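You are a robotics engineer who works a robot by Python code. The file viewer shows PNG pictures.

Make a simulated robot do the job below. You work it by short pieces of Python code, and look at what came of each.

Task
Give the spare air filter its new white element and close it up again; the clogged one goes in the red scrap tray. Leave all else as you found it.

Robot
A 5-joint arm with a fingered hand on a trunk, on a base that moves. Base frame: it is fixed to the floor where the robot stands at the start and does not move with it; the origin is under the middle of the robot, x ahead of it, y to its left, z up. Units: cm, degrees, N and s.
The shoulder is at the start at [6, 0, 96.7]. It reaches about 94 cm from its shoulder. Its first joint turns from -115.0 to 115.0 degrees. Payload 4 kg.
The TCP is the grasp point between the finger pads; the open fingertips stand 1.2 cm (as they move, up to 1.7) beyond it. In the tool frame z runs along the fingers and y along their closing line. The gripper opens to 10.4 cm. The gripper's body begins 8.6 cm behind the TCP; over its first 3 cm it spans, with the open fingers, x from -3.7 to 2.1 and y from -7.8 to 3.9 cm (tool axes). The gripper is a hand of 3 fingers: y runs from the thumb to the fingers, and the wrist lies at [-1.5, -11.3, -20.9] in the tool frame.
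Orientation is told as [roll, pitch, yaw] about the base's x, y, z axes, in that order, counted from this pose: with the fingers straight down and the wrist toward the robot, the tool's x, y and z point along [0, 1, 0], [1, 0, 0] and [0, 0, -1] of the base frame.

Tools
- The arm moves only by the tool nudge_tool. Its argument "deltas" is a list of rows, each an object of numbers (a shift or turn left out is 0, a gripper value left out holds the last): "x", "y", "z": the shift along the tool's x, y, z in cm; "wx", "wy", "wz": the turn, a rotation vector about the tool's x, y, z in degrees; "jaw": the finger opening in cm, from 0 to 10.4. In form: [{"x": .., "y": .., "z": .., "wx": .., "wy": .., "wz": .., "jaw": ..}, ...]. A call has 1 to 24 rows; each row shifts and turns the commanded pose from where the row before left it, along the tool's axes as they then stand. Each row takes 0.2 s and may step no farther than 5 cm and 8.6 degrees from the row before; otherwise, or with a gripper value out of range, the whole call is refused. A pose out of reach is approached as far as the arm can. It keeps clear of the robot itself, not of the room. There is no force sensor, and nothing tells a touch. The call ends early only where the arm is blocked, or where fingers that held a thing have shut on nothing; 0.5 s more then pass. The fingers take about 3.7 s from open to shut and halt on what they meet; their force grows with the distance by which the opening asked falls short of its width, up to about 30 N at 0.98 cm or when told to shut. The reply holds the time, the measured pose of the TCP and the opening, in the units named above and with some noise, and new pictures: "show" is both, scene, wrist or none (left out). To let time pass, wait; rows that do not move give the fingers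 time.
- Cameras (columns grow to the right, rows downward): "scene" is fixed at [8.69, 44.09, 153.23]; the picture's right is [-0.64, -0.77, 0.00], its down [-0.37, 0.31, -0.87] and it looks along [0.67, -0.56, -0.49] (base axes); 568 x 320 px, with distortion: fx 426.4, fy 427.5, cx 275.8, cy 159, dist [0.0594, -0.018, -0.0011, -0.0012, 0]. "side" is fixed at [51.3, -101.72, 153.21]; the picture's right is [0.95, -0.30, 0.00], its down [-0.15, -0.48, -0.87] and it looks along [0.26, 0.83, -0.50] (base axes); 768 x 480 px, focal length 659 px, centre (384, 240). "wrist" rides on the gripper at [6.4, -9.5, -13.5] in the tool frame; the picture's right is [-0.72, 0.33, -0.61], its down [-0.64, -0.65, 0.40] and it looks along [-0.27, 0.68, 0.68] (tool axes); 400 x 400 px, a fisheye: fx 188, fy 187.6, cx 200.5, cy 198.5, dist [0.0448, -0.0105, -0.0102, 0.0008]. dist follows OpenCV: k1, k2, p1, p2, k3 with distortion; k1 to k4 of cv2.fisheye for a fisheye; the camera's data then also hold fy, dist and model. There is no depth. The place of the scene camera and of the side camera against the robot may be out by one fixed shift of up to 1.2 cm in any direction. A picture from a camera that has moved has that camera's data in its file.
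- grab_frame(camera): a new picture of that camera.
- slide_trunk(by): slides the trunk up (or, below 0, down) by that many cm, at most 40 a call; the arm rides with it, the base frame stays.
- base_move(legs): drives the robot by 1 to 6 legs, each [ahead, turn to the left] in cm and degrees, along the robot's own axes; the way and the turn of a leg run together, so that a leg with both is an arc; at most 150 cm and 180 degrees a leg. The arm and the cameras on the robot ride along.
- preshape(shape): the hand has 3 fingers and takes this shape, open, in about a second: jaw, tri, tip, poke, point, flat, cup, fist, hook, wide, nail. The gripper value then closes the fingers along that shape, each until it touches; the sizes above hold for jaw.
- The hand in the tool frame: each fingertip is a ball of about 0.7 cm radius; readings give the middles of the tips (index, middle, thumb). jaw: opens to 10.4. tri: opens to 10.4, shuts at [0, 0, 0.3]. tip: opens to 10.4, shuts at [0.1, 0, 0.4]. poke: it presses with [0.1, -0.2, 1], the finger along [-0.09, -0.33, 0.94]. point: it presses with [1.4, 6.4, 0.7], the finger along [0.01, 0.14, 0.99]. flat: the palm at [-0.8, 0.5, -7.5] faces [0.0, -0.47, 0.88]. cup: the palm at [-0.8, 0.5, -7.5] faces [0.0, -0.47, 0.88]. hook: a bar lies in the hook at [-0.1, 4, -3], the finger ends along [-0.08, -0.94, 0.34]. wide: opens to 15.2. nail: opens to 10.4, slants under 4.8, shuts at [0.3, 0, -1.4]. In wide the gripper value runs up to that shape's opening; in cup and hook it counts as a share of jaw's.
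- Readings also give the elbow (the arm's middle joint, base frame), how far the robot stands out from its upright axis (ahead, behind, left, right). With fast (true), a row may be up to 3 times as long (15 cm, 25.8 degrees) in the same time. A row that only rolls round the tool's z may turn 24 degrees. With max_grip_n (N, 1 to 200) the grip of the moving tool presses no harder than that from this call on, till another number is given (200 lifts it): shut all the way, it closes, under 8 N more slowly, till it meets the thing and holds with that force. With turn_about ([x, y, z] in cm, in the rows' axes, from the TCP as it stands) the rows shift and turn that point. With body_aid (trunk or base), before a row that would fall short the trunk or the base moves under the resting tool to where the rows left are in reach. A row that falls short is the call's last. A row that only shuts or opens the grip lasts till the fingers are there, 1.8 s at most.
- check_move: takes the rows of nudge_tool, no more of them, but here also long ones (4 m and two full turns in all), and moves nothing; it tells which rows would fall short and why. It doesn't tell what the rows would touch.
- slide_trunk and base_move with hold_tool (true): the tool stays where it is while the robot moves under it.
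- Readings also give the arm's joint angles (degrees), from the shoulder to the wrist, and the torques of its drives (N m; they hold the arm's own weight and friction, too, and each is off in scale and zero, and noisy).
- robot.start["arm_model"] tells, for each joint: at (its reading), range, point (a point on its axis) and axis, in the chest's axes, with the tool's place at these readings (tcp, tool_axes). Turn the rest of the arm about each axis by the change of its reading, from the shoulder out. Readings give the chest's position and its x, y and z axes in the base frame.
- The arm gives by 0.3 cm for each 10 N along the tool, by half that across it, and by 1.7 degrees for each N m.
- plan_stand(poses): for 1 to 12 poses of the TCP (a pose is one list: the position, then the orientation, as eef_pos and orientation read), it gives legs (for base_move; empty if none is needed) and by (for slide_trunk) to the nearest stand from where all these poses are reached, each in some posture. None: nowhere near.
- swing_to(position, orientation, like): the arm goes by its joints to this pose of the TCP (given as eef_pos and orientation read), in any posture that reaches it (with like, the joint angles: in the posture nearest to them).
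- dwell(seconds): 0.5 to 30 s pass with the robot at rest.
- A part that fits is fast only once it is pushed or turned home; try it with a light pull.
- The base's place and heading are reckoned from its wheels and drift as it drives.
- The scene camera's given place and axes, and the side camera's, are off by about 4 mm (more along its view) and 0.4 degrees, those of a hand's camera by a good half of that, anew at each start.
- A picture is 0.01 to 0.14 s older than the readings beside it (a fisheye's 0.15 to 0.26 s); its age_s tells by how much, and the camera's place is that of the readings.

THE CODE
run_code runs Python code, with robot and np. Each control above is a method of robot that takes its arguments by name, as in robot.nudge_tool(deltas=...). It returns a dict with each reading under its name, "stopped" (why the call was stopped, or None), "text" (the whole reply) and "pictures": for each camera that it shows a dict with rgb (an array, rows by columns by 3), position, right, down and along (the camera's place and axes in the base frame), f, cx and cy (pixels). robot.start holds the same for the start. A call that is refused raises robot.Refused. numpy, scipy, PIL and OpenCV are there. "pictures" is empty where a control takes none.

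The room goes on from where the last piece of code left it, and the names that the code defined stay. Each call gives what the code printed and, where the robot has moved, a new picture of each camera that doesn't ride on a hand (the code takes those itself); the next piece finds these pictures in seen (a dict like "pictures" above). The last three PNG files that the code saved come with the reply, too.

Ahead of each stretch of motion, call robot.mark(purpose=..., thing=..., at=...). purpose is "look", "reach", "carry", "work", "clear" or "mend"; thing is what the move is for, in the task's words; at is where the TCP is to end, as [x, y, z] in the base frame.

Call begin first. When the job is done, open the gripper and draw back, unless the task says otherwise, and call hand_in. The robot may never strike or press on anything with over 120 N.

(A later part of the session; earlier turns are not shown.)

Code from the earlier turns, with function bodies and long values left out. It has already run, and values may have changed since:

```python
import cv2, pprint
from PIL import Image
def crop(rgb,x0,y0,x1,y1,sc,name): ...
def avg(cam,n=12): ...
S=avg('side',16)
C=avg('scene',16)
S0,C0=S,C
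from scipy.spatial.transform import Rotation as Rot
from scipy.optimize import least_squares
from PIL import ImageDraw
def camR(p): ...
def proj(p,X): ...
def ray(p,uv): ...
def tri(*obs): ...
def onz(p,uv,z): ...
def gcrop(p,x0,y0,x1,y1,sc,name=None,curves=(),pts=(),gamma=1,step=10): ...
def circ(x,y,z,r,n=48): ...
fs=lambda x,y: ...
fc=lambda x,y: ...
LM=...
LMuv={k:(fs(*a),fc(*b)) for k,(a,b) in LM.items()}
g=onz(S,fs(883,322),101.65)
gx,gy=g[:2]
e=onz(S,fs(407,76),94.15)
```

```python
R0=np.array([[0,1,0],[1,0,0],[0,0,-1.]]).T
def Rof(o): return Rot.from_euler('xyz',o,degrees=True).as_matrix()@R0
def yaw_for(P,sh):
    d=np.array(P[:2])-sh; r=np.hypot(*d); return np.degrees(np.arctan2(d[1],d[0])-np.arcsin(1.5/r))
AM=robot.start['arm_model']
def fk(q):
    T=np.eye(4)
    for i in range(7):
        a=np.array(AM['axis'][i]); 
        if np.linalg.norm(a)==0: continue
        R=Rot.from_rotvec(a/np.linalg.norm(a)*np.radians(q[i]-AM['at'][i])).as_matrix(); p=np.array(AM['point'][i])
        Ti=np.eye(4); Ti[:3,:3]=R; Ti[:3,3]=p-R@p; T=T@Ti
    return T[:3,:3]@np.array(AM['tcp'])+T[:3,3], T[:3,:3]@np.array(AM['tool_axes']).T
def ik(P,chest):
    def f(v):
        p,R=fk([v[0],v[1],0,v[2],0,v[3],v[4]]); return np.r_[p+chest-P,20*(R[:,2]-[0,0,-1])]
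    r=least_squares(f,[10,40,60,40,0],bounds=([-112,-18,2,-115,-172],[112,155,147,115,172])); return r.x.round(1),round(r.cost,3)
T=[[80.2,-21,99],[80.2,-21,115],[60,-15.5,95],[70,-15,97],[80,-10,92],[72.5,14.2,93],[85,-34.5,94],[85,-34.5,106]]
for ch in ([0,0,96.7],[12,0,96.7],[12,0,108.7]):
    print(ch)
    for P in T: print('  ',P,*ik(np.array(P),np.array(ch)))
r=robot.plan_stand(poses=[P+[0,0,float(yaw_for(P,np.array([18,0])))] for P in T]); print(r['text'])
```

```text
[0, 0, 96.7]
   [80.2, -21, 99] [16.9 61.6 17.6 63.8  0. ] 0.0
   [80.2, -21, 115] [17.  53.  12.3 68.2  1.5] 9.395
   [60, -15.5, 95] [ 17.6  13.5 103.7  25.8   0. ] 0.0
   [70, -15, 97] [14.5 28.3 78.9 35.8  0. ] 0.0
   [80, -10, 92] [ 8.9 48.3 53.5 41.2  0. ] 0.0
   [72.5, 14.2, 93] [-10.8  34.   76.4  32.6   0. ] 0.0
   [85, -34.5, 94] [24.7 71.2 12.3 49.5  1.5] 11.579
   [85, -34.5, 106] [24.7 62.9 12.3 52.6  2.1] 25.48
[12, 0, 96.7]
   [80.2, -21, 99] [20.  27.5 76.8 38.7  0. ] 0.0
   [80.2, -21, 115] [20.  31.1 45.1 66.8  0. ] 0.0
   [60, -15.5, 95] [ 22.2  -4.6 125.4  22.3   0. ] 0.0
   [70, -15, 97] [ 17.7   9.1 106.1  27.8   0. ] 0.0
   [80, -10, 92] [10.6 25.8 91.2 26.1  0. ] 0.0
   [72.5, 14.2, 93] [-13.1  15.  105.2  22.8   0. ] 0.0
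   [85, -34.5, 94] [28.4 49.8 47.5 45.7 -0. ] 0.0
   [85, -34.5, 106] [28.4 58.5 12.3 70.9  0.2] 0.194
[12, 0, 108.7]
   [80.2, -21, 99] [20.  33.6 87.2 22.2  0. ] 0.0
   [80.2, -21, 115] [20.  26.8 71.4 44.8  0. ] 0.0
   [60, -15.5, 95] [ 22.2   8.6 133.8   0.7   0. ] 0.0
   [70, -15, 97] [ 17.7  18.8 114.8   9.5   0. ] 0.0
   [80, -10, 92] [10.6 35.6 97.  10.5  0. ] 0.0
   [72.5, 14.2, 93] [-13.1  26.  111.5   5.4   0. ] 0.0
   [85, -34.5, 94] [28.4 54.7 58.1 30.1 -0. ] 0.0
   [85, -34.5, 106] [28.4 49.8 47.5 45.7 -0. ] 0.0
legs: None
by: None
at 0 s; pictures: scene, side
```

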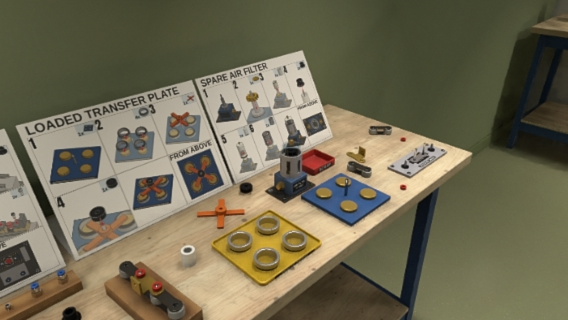

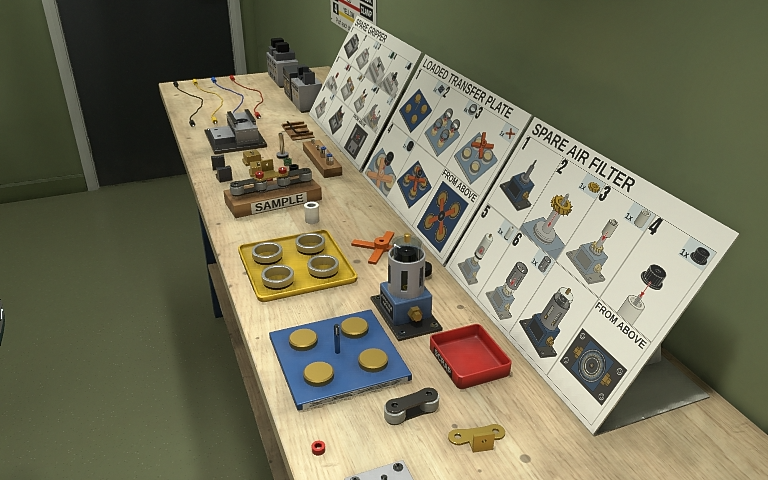

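```python
robot.mark(purpose='reach',thing='spare air filter (grey guard)',at=[42.1,-57.5,130.3])
r=robot.base_move(legs=[[12,0]]); print(r['text'])
for k,p in r['pictures'].items(): print(k,{a:b for a,b in p.items() if a!='rgb'})
r=robot.slide_trunk(by=10); print(r['text'])
last=r
```

```text
time_s: 1.3
eef_pos: [42.09, -57.54, 120.34]
orientation: [0.2, 0.0, -68.6]
opening: 10.39
shape: jaw
fingertips: [[0.63, 5.84, 0.38], [-1.14, 5.96, 0.38], [-0.02, -5.84, 0.1]]
joint angles: [68.8, 28.2, 0.0, 40.4, 0.0, 74.4, 0.0]
joint torques: [-0.35, -13.9, -0.11, -7.51, -0.13, -0.8, -0.04]
elbow: [25.51, -18.16, 124.8]
trunk travel left (down, up): [-48.0, 51.0]
robot x, y, heading: [12.21, -0.13, 0.0]
stands out: [33.7, 28.6, 32.6, 65.3]
chest position: [12.12, 0.06, 96.58]
chest axes: [[1.0, 0.0005, 0.0007], [-0.0005, 1.0, 0.0001], [-0.0007, -0.0001, 1.0]]
scene {'position': array([  8.69,  44.09, 153.23]), 'right': array([-0.6421, -0.7666,  0.    ]), 'down': array([-0.3719,  0.3115, -0.8745]), 'along': array([ 0.6704, -0.5615, -0.4851]), 'f': 426.4, 'cx': 275.8, 'cy': 159.0, 'fy': 427.5, 'dist': array([ 0.0594, -0.018 , -0.0011, -0.0012,  0.    ]), 'model': 'radial', 'age_s': 0.078}
time_s: 3.1
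eef_pos: [42.12, -57.45, 130.26]
orientation: [0.1, 0.0, -68.6]
opening: 10.39
shape: jaw
fingertips: [[0.63, 5.84, 0.38], [-1.14, 5.96, 0.38], [-0.02, -5.84, 0.1]]
joint angles: [68.8, 28.2, 0.0, 40.5, 0.0, 74.3, 0.0]
joint torques: [0.68, -13.98, 0.23, -7.9, -0.06, -0.59, -0.06]
elbow: [25.36, -17.95, 134.8]
trunk travel left (down, up): [-58.0, 41.0]
robot x, y, heading: [12.2, -0.13, 0.0]
stands out: [33.8, 28.6, 32.6, 65.4]
chest position: [12.26, -0.1, 106.69]
chest axes: [[1.0, 0.0005, -0.0001], [-0.0005, 1.0, 0.0002], [0.0001, -0.0002, 1.0]]
at 3 s; pictures: scene, side
```

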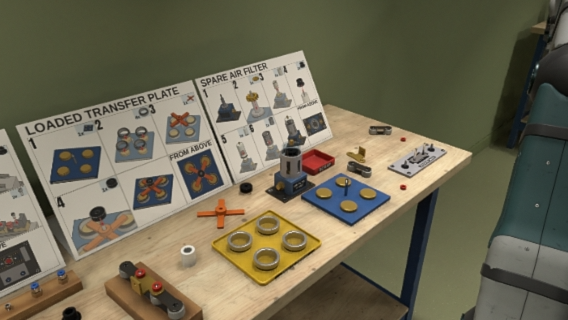

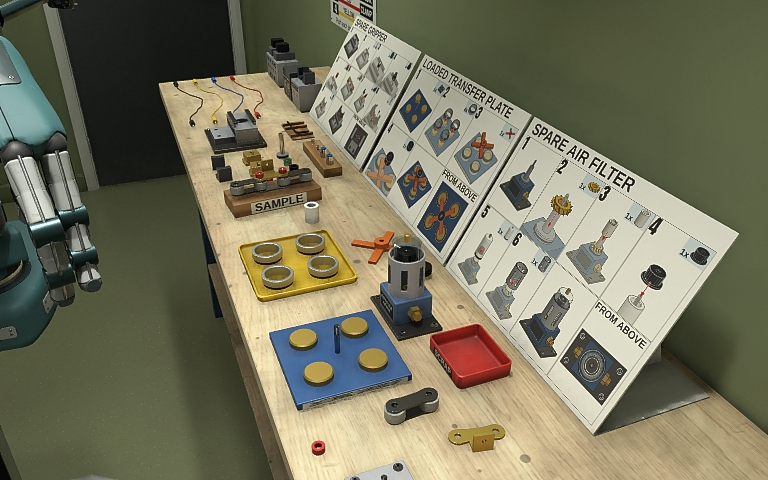

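```python
r=robot.grab_frame(camera='wrist'); print({k:v for k,v in r.items() if k!='pictures'})
for i in range(4):
    p=robot.grab_frame(camera='wrist')['pictures']['wrist']; print(p['position'],p['right'],p['along'])
SH=np.array([18.1,0.0])
cmdP=np.array([42.1,-57.5,130.3]); cmdR=Rof([0,0,-68.6]); cmdJ=10.4
def rows_for(pts,jaws=None,P=None,R=None):
    P=cmdP.copy() if P is None else P; R=cmdR.copy() if R is None else R; rows=[]
    for i,Q in enumerate(pts):
        Q=np.array(Q,float); Rn=Rof([0,0,yaw_for(Q,SH)])
        d=R.T@(Q-P); w=Rot.from_matrix(R.T@Rn).as_rotvec(degrees=True)
        row=dict(x=float(d[0]),y=float(d[1]),z=float(d[2]),wx=float(w[0]),wy=float(w[1]),wz=float(w[2]))
        if jaws is not None and jaws[i] is not None: row['jaw']=float(jaws[i])
        rows.append(row); P,R=Q,Rn
    return rows,P,R
def smooth(way,vmax=4.0,rad=4.0,n=None,start=None):
    W=[np.array(cmdP if start is None else start,float)]+[np.array(w,float) for w in way]
    D=[W[0]]
    for i in range(1,len(W)-1):
        a,b,c=W[i-1],W[i],W[i+1]; ri=rad[i-1] if hasattr(rad,'__len__') else rad
        la=np.linalg.norm(b-a); lc=np.linalg.norm(c-b)
        ra=min(ri,la*(1 if i==1 else .5)); rc=min(ri,lc*(1 if i==len(W)-2 else .5))
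        p0=b+(a-b)/la*ra; p2=b+(c-b)/lc*rc
        for t in np.linspace(0,1,15): D.append((1-t)**2*p0+2*t*(1-t)*b+t*t*p2)
    D.append(W[-1]); D=np.array(D); s=np.r_[0,np.cumsum(np.linalg.norm(np.diff(D,axis=0),axis=1))]
    if n is None: n=int(min(24,max(2,np.ceil(s[-1]/vmax)+2)))
    v=np.minimum(1,np.minimum(np.arange(1,n+1),np.arange(n,0,-1))/3.); u=np.cumsum(v)/v.sum()*s[-1]
    return np.c_[[np.interp(u,s,D[:,k]) for k in range(3)]].T
LOG=[]
def brief(r):
    print('t',r['time_s'],'stop',r['stopped'],'pos',r['eef_pos'],'cmd',cmdP.round(2),'ori',r['orientation'],'open',r['opening'],'\n  tips',r['fingertips'],'\n  q',r['joint angles'],'tq',r['joint torques'],'chest',r['chest position'])
def run(pts,jaws=None,**kw):
    global cmdP,cmdR,last
    rows,P,R=rows_for(pts,jaws)
    r=robot.nudge_tool(deltas=rows,**kw); cmdP,cmdR=P,R; last=r; LOG.append((cmdP.copy(),{k:v for k,v in r.items() if k!='pictures'})); brief(r)
    if r['stopped']: print(r['text'])
    return r
def go(way,jaw=None,vmax=4.0,rad=4.0,n=None,**kw):
    pts=smooth(way,vmax,rad,n); return run(pts,None if jaw is None else [jaw]*len(pts),**kw)
pts=smooth([[80.2,-21,117],[80.2,-21,108.5]],rad=7)
print(pts.round(1))
r=robot.check_move(deltas=rows_for(pts)[0]); print(r['text'])
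S1=avg('side',8); W1=avg('wrist',8); H1=dict(last)
```

```text
{'stopped': None, 'text': 'taken', 'taken': ''}
[ 44.63 -46.55 143.77] [-0.5516 -0.5654  0.6132] [-0.0027 -0.734  -0.6792]
[ 44.63 -46.55 143.77] [-0.5516 -0.5654  0.6132] [-0.0027 -0.734  -0.6792]
[ 44.63 -46.55 143.77] [-0.5516 -0.5654  0.6132] [-0.0027 -0.734  -0.6792]
[ 44.63 -46.55 143.77] [-0.5516 -0.5654  0.6132] [-0.0027 -0.734  -0.6792]
[[ 43.  -56.6 130. ]
 [ 44.8 -54.9 129.4]
 [ 47.4 -52.4 128.4]
 [ 50.1 -49.8 127.5]
 [ 52.8 -47.3 126.6]
 [ 55.4 -44.7 125.6]
 [ 58.1 -42.2 124.7]
 [ 60.8 -39.6 123.8]
 [ 63.5 -37.  122.8]
 [ 66.1 -34.5 121.9]
 [ 68.8 -31.9 121. ]
 [ 71.5 -29.4 120.1]
 [ 74.1 -26.8 119.1]
 [ 76.8 -24.3 118. ]
 [ 78.9 -22.2 115.7]
 [ 80.  -21.2 112.3]
 [ 80.2 -21.  109.8]
 [ 80.2 -21.  108.5]]
every row is in reach
fingertips at the last pose, as now bent (base frame): [[86.1, -22.6, 108.2], [85.6, -24.2, 108.1], [74.9, -19.1, 108.3]]
at 3 s; pictures: scene, side
```

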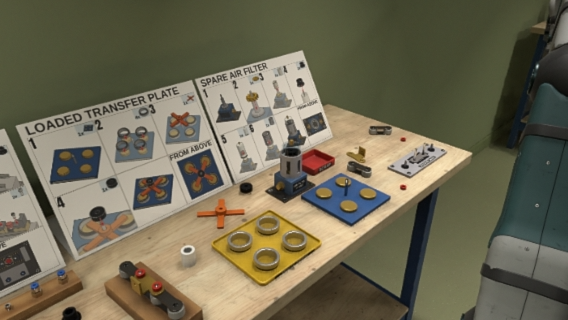

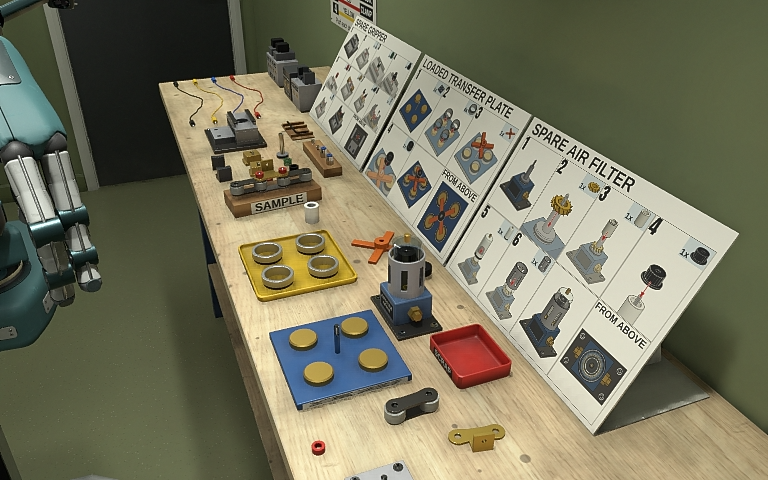

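```python
robot.mark(purpose='reach',thing='grey guard of the spare air filter',at=[80.2,-21,100.0])
r=go([[80.2,-21,117],[80.2,-21,108.5]],jaw=8.0,rad=7)
def snap(n=8):
    return dict(S=avg('side',n),C=avg('scene',n),W=avg('wrist',n),r={k:v for k,v in last.items() if k!='pictures'},P=cmdP.copy(),R=cmdR.copy())
def tipsW(sn,meas=False):
    P,R=(np.array(sn['r']['eef_pos']),Rof(sn['r']['orientation'])) if meas else (sn['P'],sn['R'])
    return P+np.array(sn['r']['fingertips'])@R.T
N2=snap()
gcrop(N2['W'],0,0,400,400,3,'a.png',pts=list(tipsW(N2))+[tri((S,a),(C,b))[0] for a,b in LMuv.values()],step=20)
gcrop(N2['S'],340,120,480,300,7,'b.png',pts=tipsW(N2))
gcrop(N2['C'],240,60,340,190,8,'c.png',pts=tipsW(N2))
```

```text
t 7.0 stop None pos [80.24, -21.3, 108.4] cmd [ 80.2 -21.  108.5] ori [-0.1, 0.1, -20.2] open 8.11 
  tips [[0.62, 4.71, 0.41], [-1.1, 4.69, 0.31], [0.0, -4.79, 0.29]] 
  q [20.2, 27.7, 0.0, 77.3, 0.0, 38.1, 0.0] tq [0.45, -15.25, -0.14, -8.52, -0.06, -0.74, -0.02] chest [12.25, -0.08, 106.7]
at 7 s; pictures: scene, side, a.png, b.png, c.png
```

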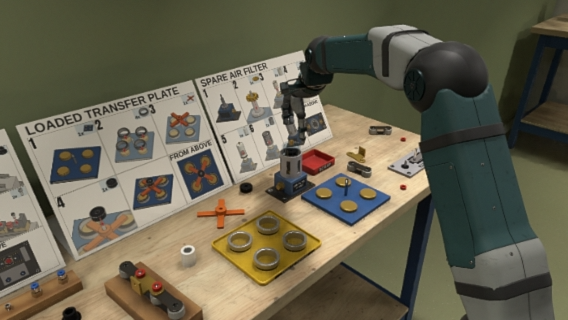

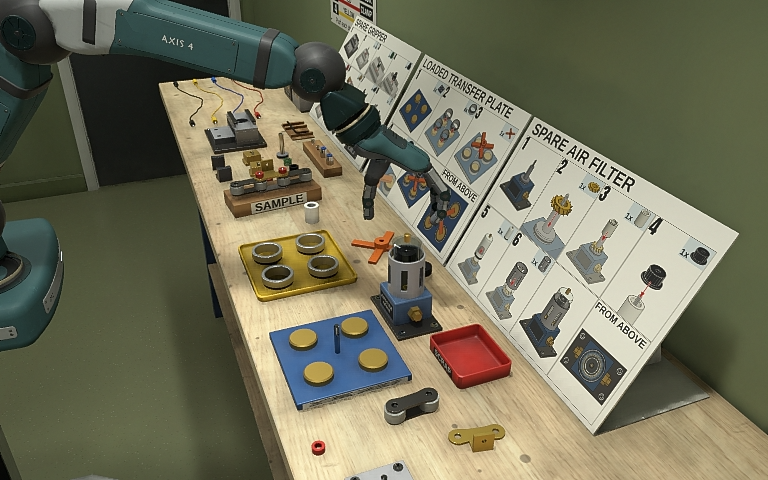

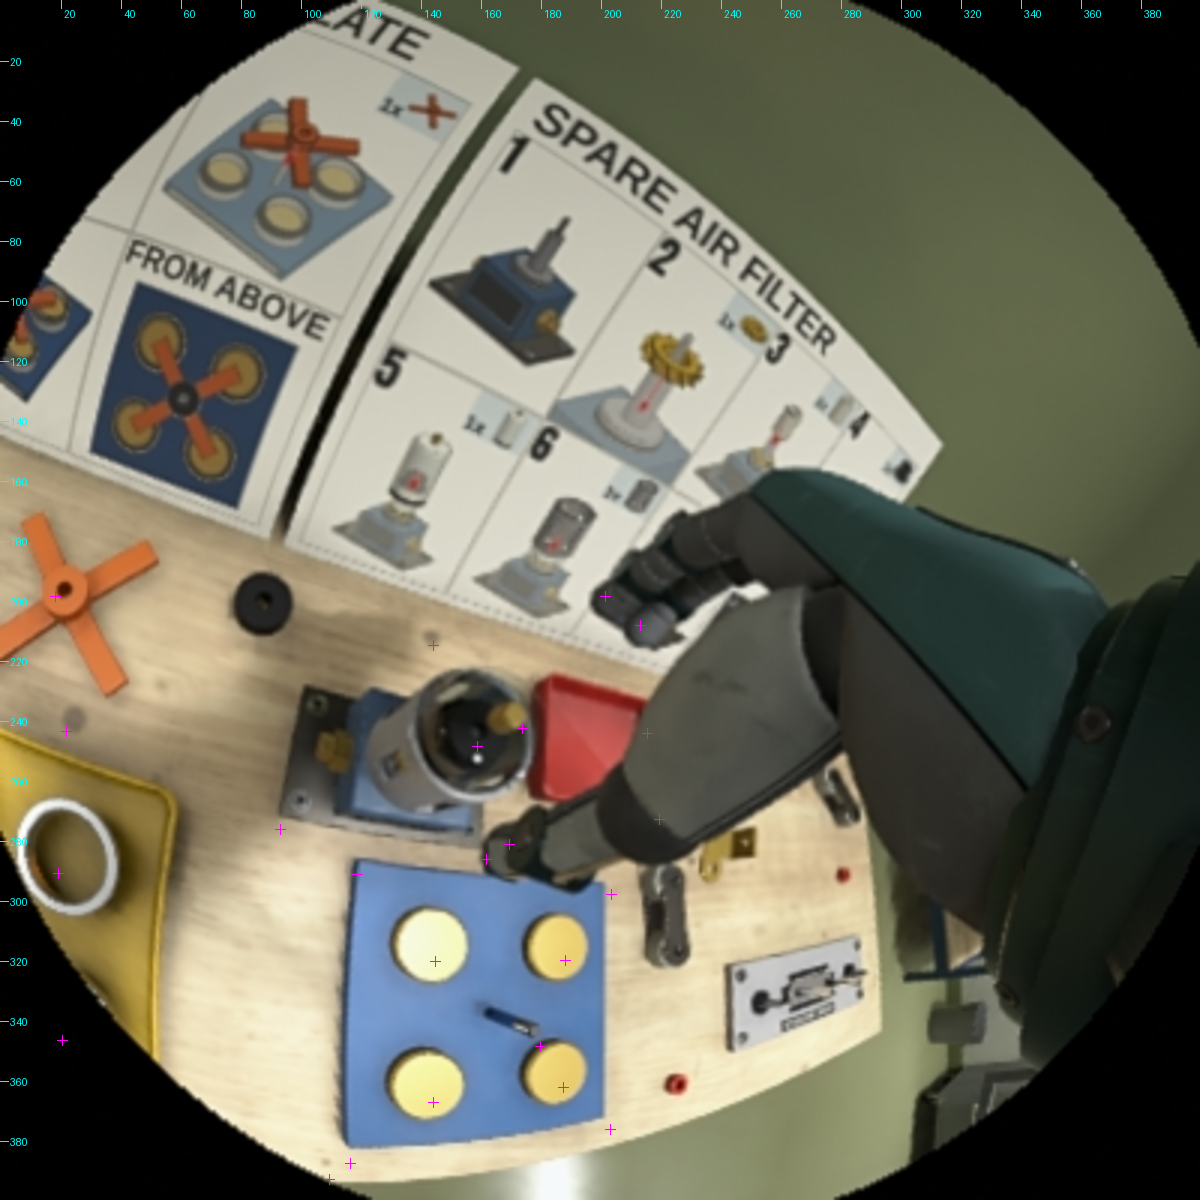

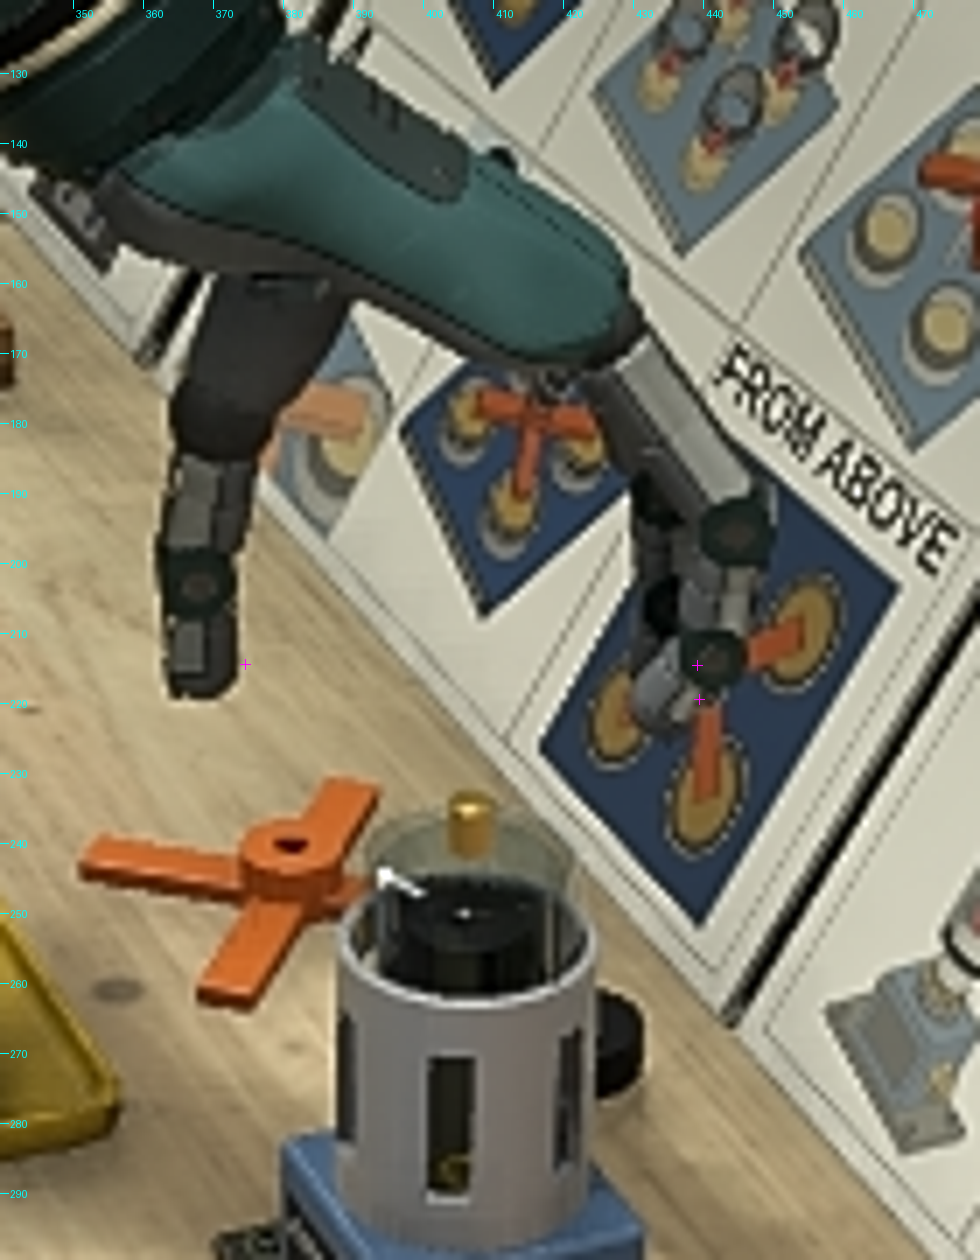

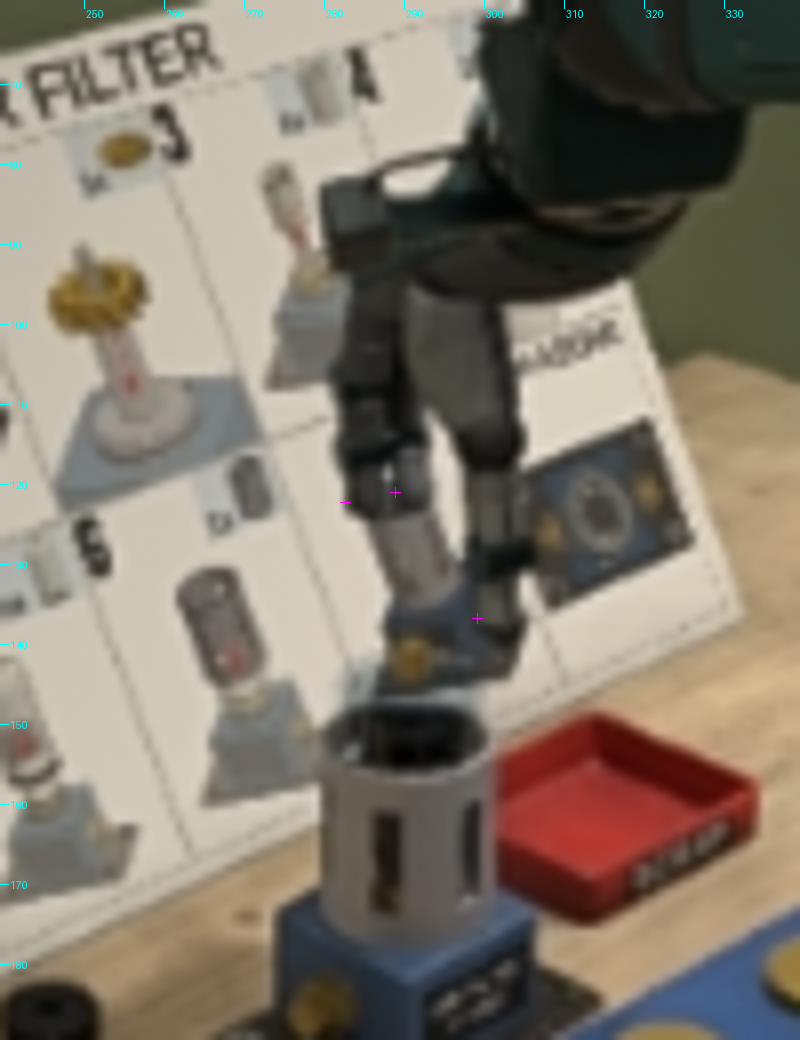

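```python
for nm,p,rr in (('start',robot.start['pictures']['wrist'],robot.start),('W1',W1,H1),('N2',N2['W'],N2['r'])):
    R=Rof(rr['orientation']); print(nm,p['position'],(R.T@(p['position']-rr['eef_pos'])).round(3),(camR(p)@R).round(4).tolist())
    pp,RR=fk(rr['joint angles']); print('   fk',(pp+rr['chest position']).round(2),rr['eef_pos'])
print(robot.check_move(deltas=[{'x':0}])['text']); print(tipsW(N2).round(2))
gcrop(N2['W'],85,185,235,305,9,'a.png',gamma=.7)
gcrop(N2['W'],95,270,245,400,8,'b.png')
gcrop(N2['W'],0,160,120,320,7,'c.png')
```

```text
start [ 32.51 -46.55 133.67] [  6.212  -9.325 -13.329] [[-0.7189, 0.3228, -0.6157], [-0.6394, -0.6546, 0.4034], [-0.2728, 0.6836, 0.6769]]
   fk [ 30.04 -57.53 120.32] [30.15, -57.49, 120.33]
W1 [ 44.63 -46.55 143.77] [  6.338  -9.233 -13.499] [[-0.7189, 0.3251, -0.6144], [-0.6399, -0.6547, 0.4023], [-0.2715, 0.6824, 0.6787]]
   fk [ 42.22 -57.68 130.29] [42.12, -57.45, 130.26]
N2 [ 73.65 -12.04 121.84] [  6.391  -9.406 -13.435] [[-0.7202, 0.3262, -0.6123], [-0.6405, -0.6518, 0.4061], [-0.2666, 0.6847, 0.6783]]
   fk [ 80.36 -21.31 108.51] [80.24, -21.3, 108.4]
every row is in reach
fingertips at the last pose, as now bent (base frame): [[85.0, -22.2, 108.1], [84.5, -23.8, 108.1], [75.9, -19.5, 108.2]]
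[[ 84.84 -22.03 108.09]
 [ 84.23 -23.64 108.19]
 [ 75.7  -19.36 108.21]]
at 7 s; pictures: scene, side, a.png, b.png, c.png
```

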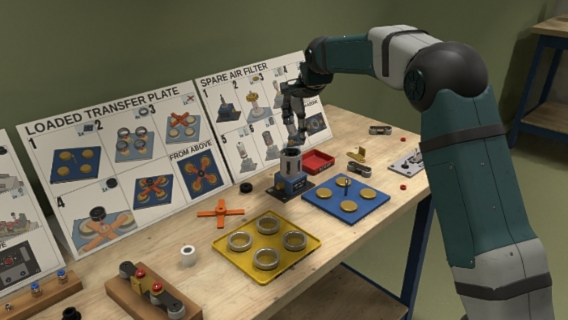

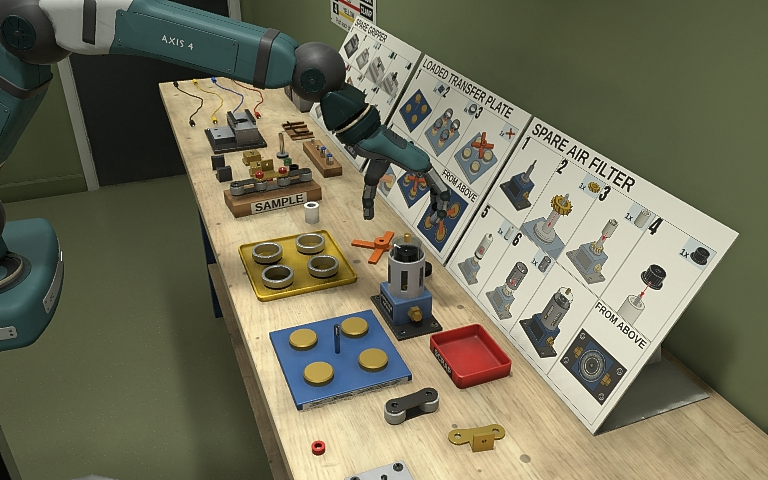

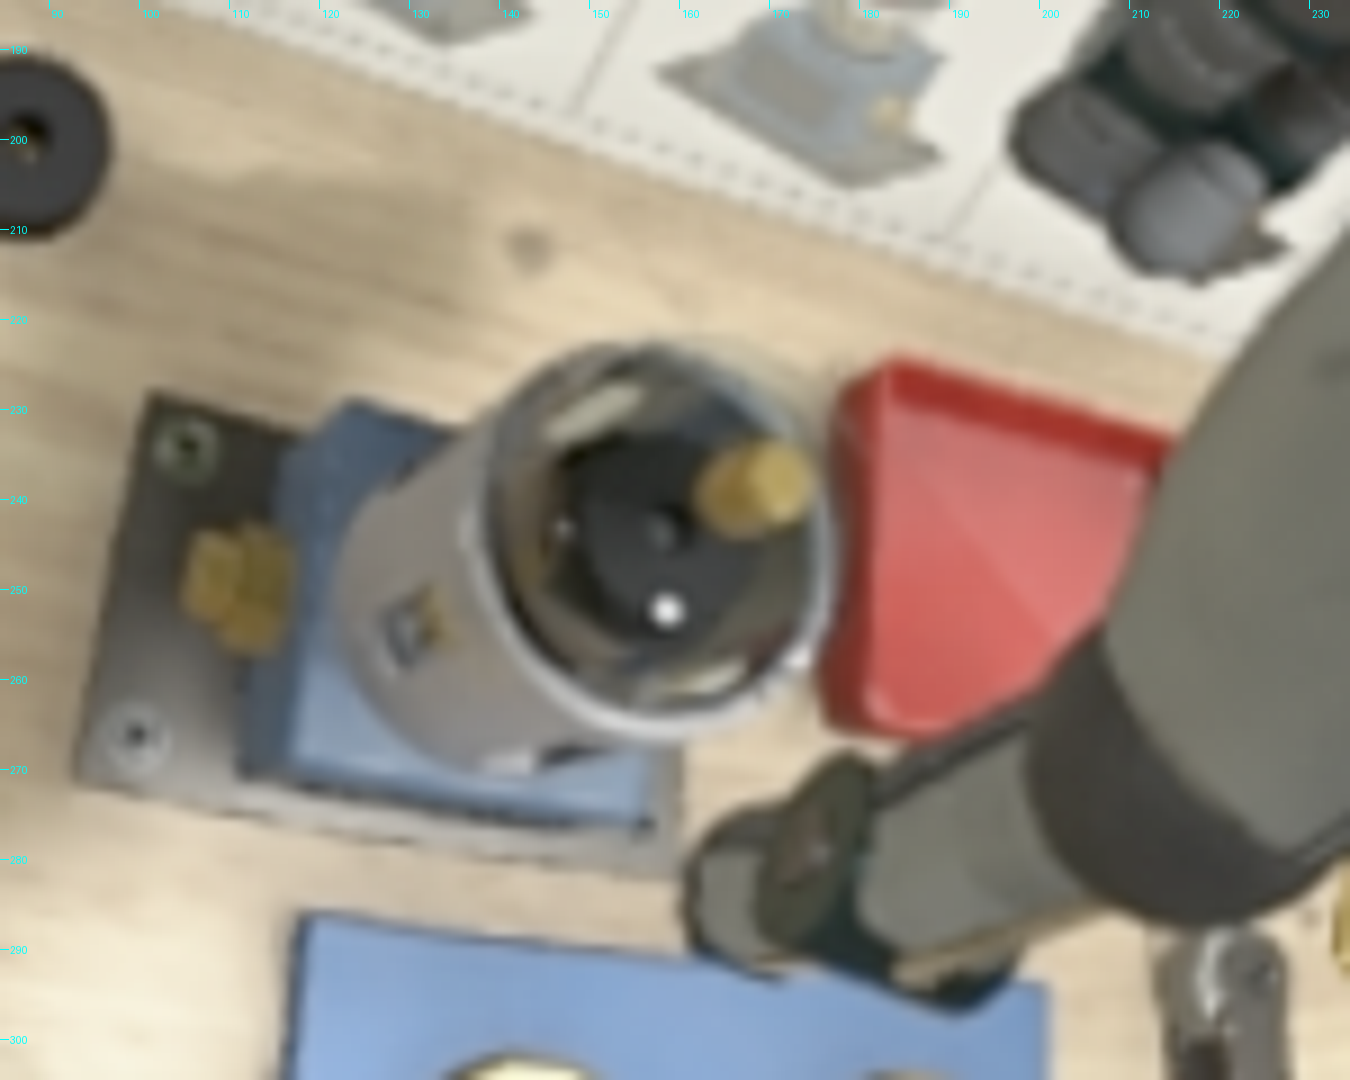

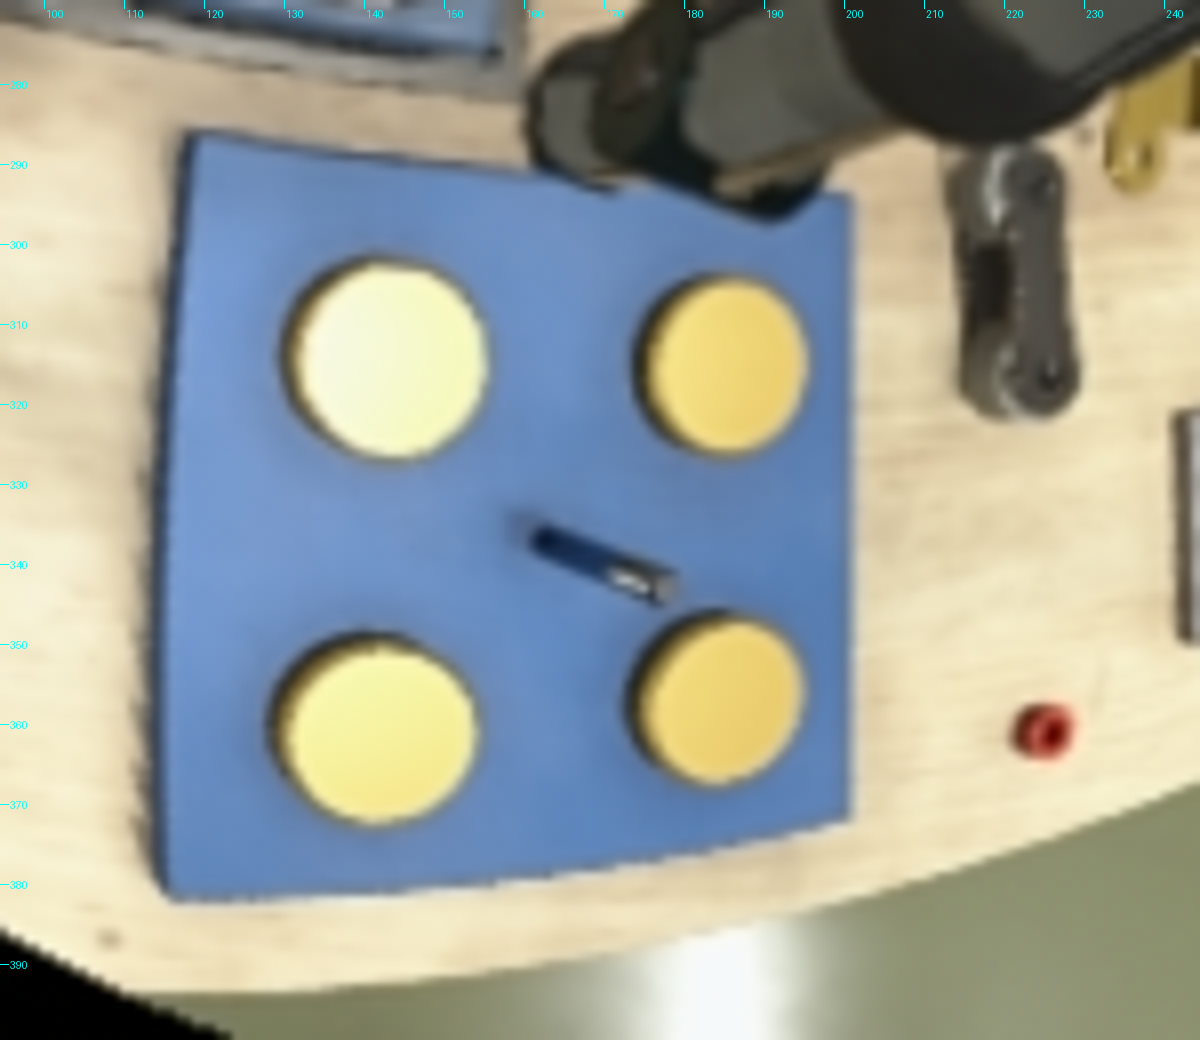

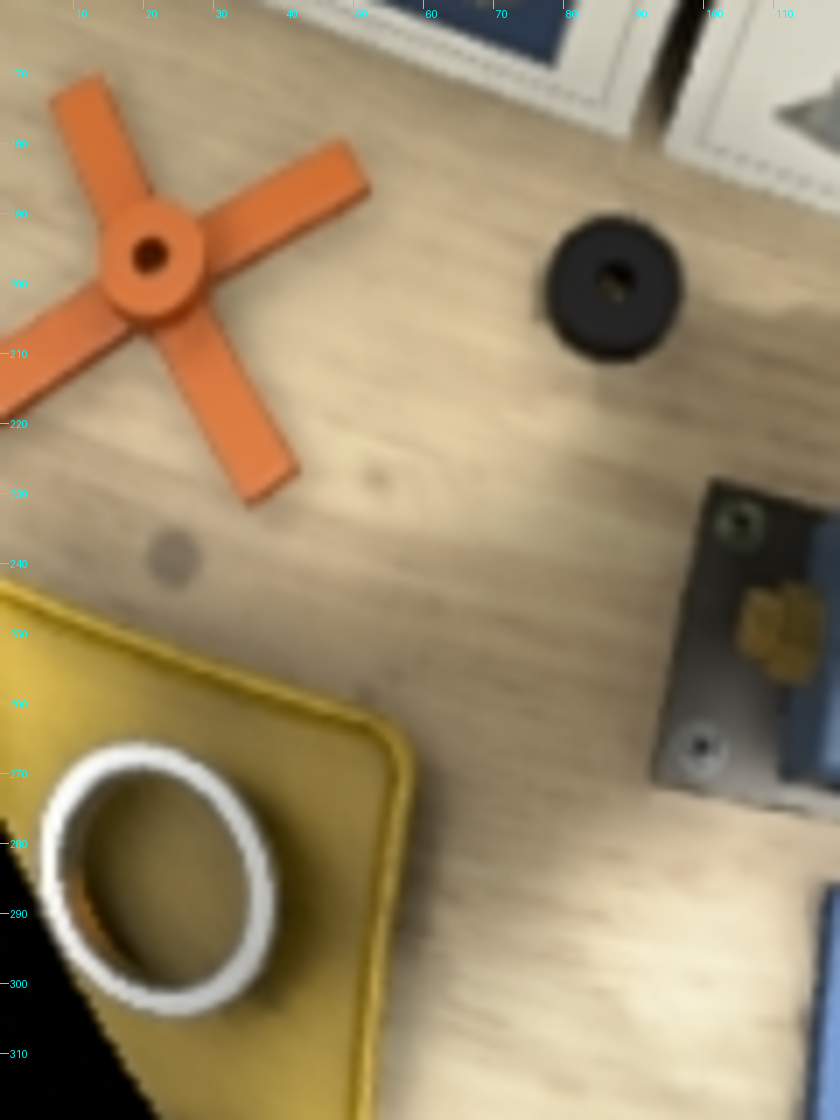

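```python
import re,json,time
def cm_tips(row):
    r=robot.check_move(deltas=[row]); t=r['text']; m=re.search(r'\(base frame\): (\[\[.*?\]\])',t)
    return np.array(json.loads(m.group(1))) if m else None
def sync(apply=True,n=10):
    global cmdP,cmdR
    tp=np.array(last['fingertips']); A=[];B=[]
    rng=np.random.default_rng(0)
    for i in range(n):
        d=rng.uniform(-25,25,3)*(1 if i%2 else .02); 
        for sg in (1,-1):
            t=cm_tips(dict(x=sg*d[0],y=sg*d[1],z=sg*d[2]))
            if t is not None: A+=list(tp+sg*d); B+=list(t)
    A=np.array(A);B=np.array(B); R,rs=Rot.align_vectors(B-B.mean(0),A-A.mean(0)); R=R.as_matrix(); P=B.mean(0)-R@A.mean(0)
    print('sync',P.round(3),'was',cmdP.round(3),Rot.from_matrix(R@R0.T).as_euler('xyz',degrees=True).round(3),'was yaw',Rot.from_matrix(cmdR@R0.T).as_euler('xyz',degrees=True)[2].round(3),'rms',(rs/np.sqrt(len(A))).round(3),len(A))
    if apply: cmdP,cmdR=P,R
    return P,R
t0=time.time(); sync(False); sync(False,6); print(time.time()-t0)
fa=lambda x,y:(x/9+85-.5,y/9+185-.5); fb=lambda x,y:(x/8+95-.5,y/8+270-.5); fcc=lambda x,y:(x/7-.5,y/7+160-.5)
WL={'knot2':fa(529,248),'nub':fa(779,483),'guardtop':fa(655,541),'bp1':fa(78,779),'bp2':fa(686,880),'pl2':fb(192,131),'pl3':fb(853,197),'pl4':fb(853,821),'pl1':fb(172,903),
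'd2':fb(394,360),'d3':fb(730,366),'d4':fb(724,701),'d1':fb(382,734),'pin':fb(665,587),'knot3':fb(110,938),'cross':fcc(150,256),'knot1':fcc(173,558),'r3':fcc(157,880)}
for k,uv in WL.items():
    X=tri((S,LMuv[k][0]),(C,LMuv[k][1]))[0]; print(k,X,(onz(N2['W'],uv,X[2])-X).round(2))
```

```text
sync [ 80.416 -21.135 108.51 ] was [ 80.2 -21.  108.5] [-9.0000e-03 -6.0000e-03 -2.0173e+01] was yaw -19.995 rms 0.065 60
sync [ 80.415 -21.151 108.52 ] was [ 80.2 -21.  108.5] [-2.300e-02  6.000e-03 -2.016e+01] was yaw -19.995 rms 0.057 36
3.037435293197632
knot2 [ 89.48 -21.68  90.48] [0.48 0.3  0.  ]
nub [ 80.27 -21.   105.06] [0.36 0.37 0.  ]
guardtop [ 80.27 -20.91 101.65] [0.41 0.26 0.  ]
bp1 [ 76.16 -15.38  90.91] [0.74 0.12 0.  ]
bp2 [ 77.15 -27.22  90.96] [0.6  0.28 0.  ]
pl2 [ 74.84 -19.7   91.57] [0.77 0.19 0.  ]
pl3 [ 75.96 -36.    91.69] [0.67 0.57 0.  ]
pl4 [ 59.8  -37.13  91.63] [0.92 0.48 0.  ]
pl1 [ 58.63 -20.82  91.65] [0.98 0.07 0.  ]
d2 [ 71.   -24.18  92.6 ] [0.85 0.27 0.  ]
d3 [ 71.58 -32.17  92.57] [0.8  0.51 0.  ]
d4 [ 63.61 -32.69  92.57] [1.   0.54 0.  ]
d1 [ 63.06 -24.75  92.68] [1.04 0.37 0.  ]
pin [ 67.36 -28.38  96.58] [0.86 0.44 0.  ]
knot3 [ 56.84 -20.02  90.52] [1.22 0.19 0.  ]
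cross [82.68 -0.28 92.25] [ 0.55 -0.28  0.  ]
knot1 [77.04 -3.22 90.55] [ 0.74 -0.21  0.  ]
r3 [70.45 -5.24 92.53] [ 0.91 -0.3   0.  ]
at 7 s; pictures: scene, side
```

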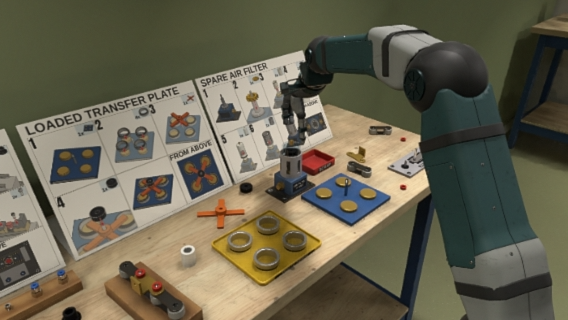

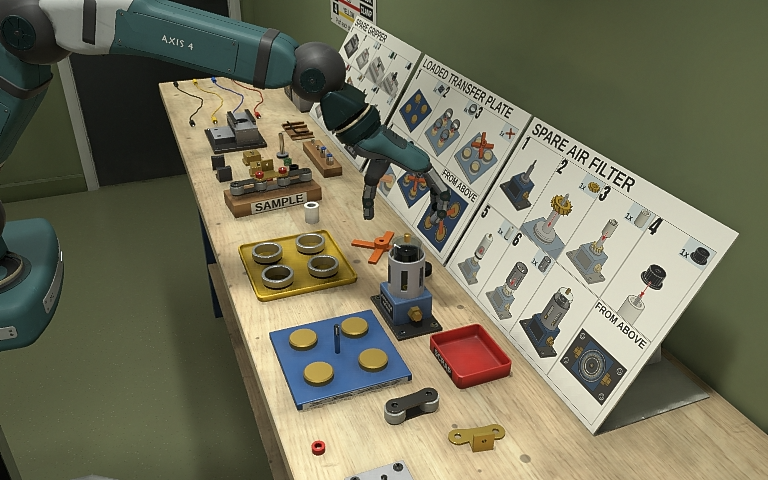

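```python
sync(True,12); N2['P'],N2['R']=cmdP.copy(),cmdR.copy()
M0=np.array([[-0.7193,0.3247,-0.6141],[-0.6399,-0.6537,0.4039],[-0.2703,0.6836,0.678]]); u,_,vt=np.linalg.svd(M0); M0=u@vt
m0=np.array([6.36,-9.45,-13.47])
WI={k:N2['W'][k] for k in('f','fy','cx','cy','dist','model')}
def adj(p,v):
    q=dict(p); R=camR(p)@Rot.from_rotvec(v[3:6],degrees=True).as_matrix().T; q['position']=p['position']+v[:3]; q['right'],q['down'],q['along']=R; return q
WT0=dict(WI,position=m0,right=M0[0],down=M0[1],along=M0[2])
def wcam(P,R,WT,rgb=None):
    M=camR(WT)@R.T; return dict(WI,position=P+R@WT['position'],right=M[0],down=M[1],along=M[2],rgb=rgb)
def meas(sn):
    W=sn['W']; R1=camR(W).T@M0; R2=Rof(sn['r']['orientation']); R=Rot.from_matrix([R1,R2,sn['R'],sn['R']]).mean().as_matrix()
    P1=W['position']-R@m0; P2=np.array(sn['r']['eef_pos']); return (P1+P2+sn['P'])/3,R,P1,P2
print(meas(N2))
LMuv['bTL']=((533.5,116.3),(194.6,78.3)); LMuv['bTR']=((738.6,233),(302.3,49.8)); WL['bTL']=(534/3-.5,77/3-.5); WL['bTR']=(944/3-.5,444/3-.5)
LMuv.pop('tr1',None); keys=list(LMuv)
P2_,R2_=meas(N2)[:2]
def res(v):
    Sx=adj(S0,v[0:6]+np.r_[v[18:21],0,0,0]); Cx=adj(C0,v[6:12]+np.r_[v[18:21],0,0,0]); WT=adj(WT0,v[12:18]); Wc=wcam(P2_,R2_,WT); X=v[21:].reshape(-1,3); out=[]
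    w=np.array([.5 if k in('bTL','bTR','tr2','nub') else 1 for k in keys])[:,None]
    out.append(((proj(Sx,X)-[LMuv[k][0] for k in keys])*w/.35).ravel()); out.append(((proj(Cx,X)-[LMuv[k][1] for k in keys])*w/.35).ravel())
    idx=[keys.index(k) for k in WL]; out.append(((proj(Wc,X[idx])-list(WL.values()))*w[idx]/.4).ravel())
    out+= [v[0:3]/.4,v[3:6]/.3,v[6:9]/.4,v[9:12]/.3,v[12:15]/.15,v[15:18]/.2,v[18:21]/.7]
    return np.concatenate(out)
X0=np.array([tri((S0,LMuv[k][0]),(C0,LMuv[k][1]))[0] for k in keys])
sol=least_squares(res,np.r_[np.zeros(21),X0.ravel()],loss='soft_l1'); v=sol.x; print(sol.cost,len(sol.fun)-len(v),v[:21].round(2))
vS=v[0:6]+np.r_[v[18:21],0,0,0]; vC=v[6:12]+np.r_[v[18:21],0,0,0]; WT=adj(WT0,v[12:18]); XL=dict(zip(keys,v[21:].reshape(-1,3)))
for k in keys: print(k,XL[k].round(2))
def ball(p,c,r=.7,n=24):
    d=c-p['position']; d/=np.linalg.norm(d); a=np.cross(d,[0,0,1.]); a/=np.linalg.norm(a); b=np.cross(d,a); t=np.linspace(0,2*np.pi,n,endpoint=False)[:,None]; return c+r*(a*np.cos(t)+b*np.sin(t))
tw=P2_+np.array(N2['r']['fingertips'])@R2_.T
Wc=wcam(P2_,R2_,WT,N2['W']['rgb']); gt=XL['guardtop']
gcrop(Wc,115,185,235,305,9,'a.png',gamma=.7,curves=[ball(Wc,t) for t in tw]+[circ(*gt,2.8)])
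Sx=adj(N2['S'],vS); gcrop(Sx,350,180,460,270,10,'b.png',gamma=.7,curves=[ball(Sx,t) for t in tw]+[circ(*gt,2.8)])
Cx=adj(N2['C'],vC); gcrop(Cx,265,100,325,160,14,'c.png',gamma=.7,curves=[ball(Cx,t) for t in tw]+[circ(*gt,2.8)])
```

```text
sync [ 80.416 -21.134 108.507] was [ 80.2 -21.  108.5] [-5.0000e-03 -2.0000e-03 -2.0174e+01] was yaw -19.995 rms 0.066 72
(array([ 80.32548535, -21.23304669, 108.42403997]), array([[ 3.44477735e-01,  9.38794204e-01, -7.29895905e-04],
       [ 9.38794465e-01, -3.44477794e-01,  4.69239943e-05],
       [-2.07380957e-04, -7.01386507e-04, -9.99999733e-01]]), array([ 80.32089514, -21.26541588, 108.36469444]), array([ 80.24, -21.3 , 108.4 ]))
10.783507830427942 65 [ 0.08  0.02 -0.02 -0.26 -0.29 -0.19 -0.05  0.05 -0.06  0.06 -0.    0.08
 -0.01 -0.   -0.01  0.17  0.04 -0.01  0.09  0.21 -0.29]
elem_top [73.38 14.41 93.22]
cross [83.47 -0.21 91.42]
knot1 [77.82 -3.16 89.7 ]
knot2 [ 90.25 -21.64  89.7 ]
knot3 [ 57.46 -20.02  89.7 ]
pl1 [ 59.21 -20.91  90.92]
pl2 [ 75.58 -19.68  90.85]
pl3 [ 76.61 -36.    90.99]
pl4 [ 60.35 -37.19  90.96]
d1 [ 63.69 -24.74  91.89]
d2 [ 71.67 -24.2   91.86]
d3 [ 72.21 -32.18  91.83]
d4 [ 64.21 -32.7   91.83]
pin [ 67.95 -28.41  95.86]
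r1 [62.54  2.08 91.66]
r2 [70.67  3.14 91.66]
r3 [71.19 -5.26 91.7 ]
r4 [63.01 -6.23 91.69]
guardtop [ 80.89 -20.95 100.96]
nub [ 80.9  -20.99 104.39]
bp1 [ 76.88 -15.34  90.08]
bp2 [ 77.8  -27.26  90.25]
tr2 [ 82.12 -39.28  91.87]
bTL [106.81  -9.48 116.28]
bTR [109.98 -51.42 116.25]
at 7 s; pictures: scene, side, a.png, b.png, c.png
```

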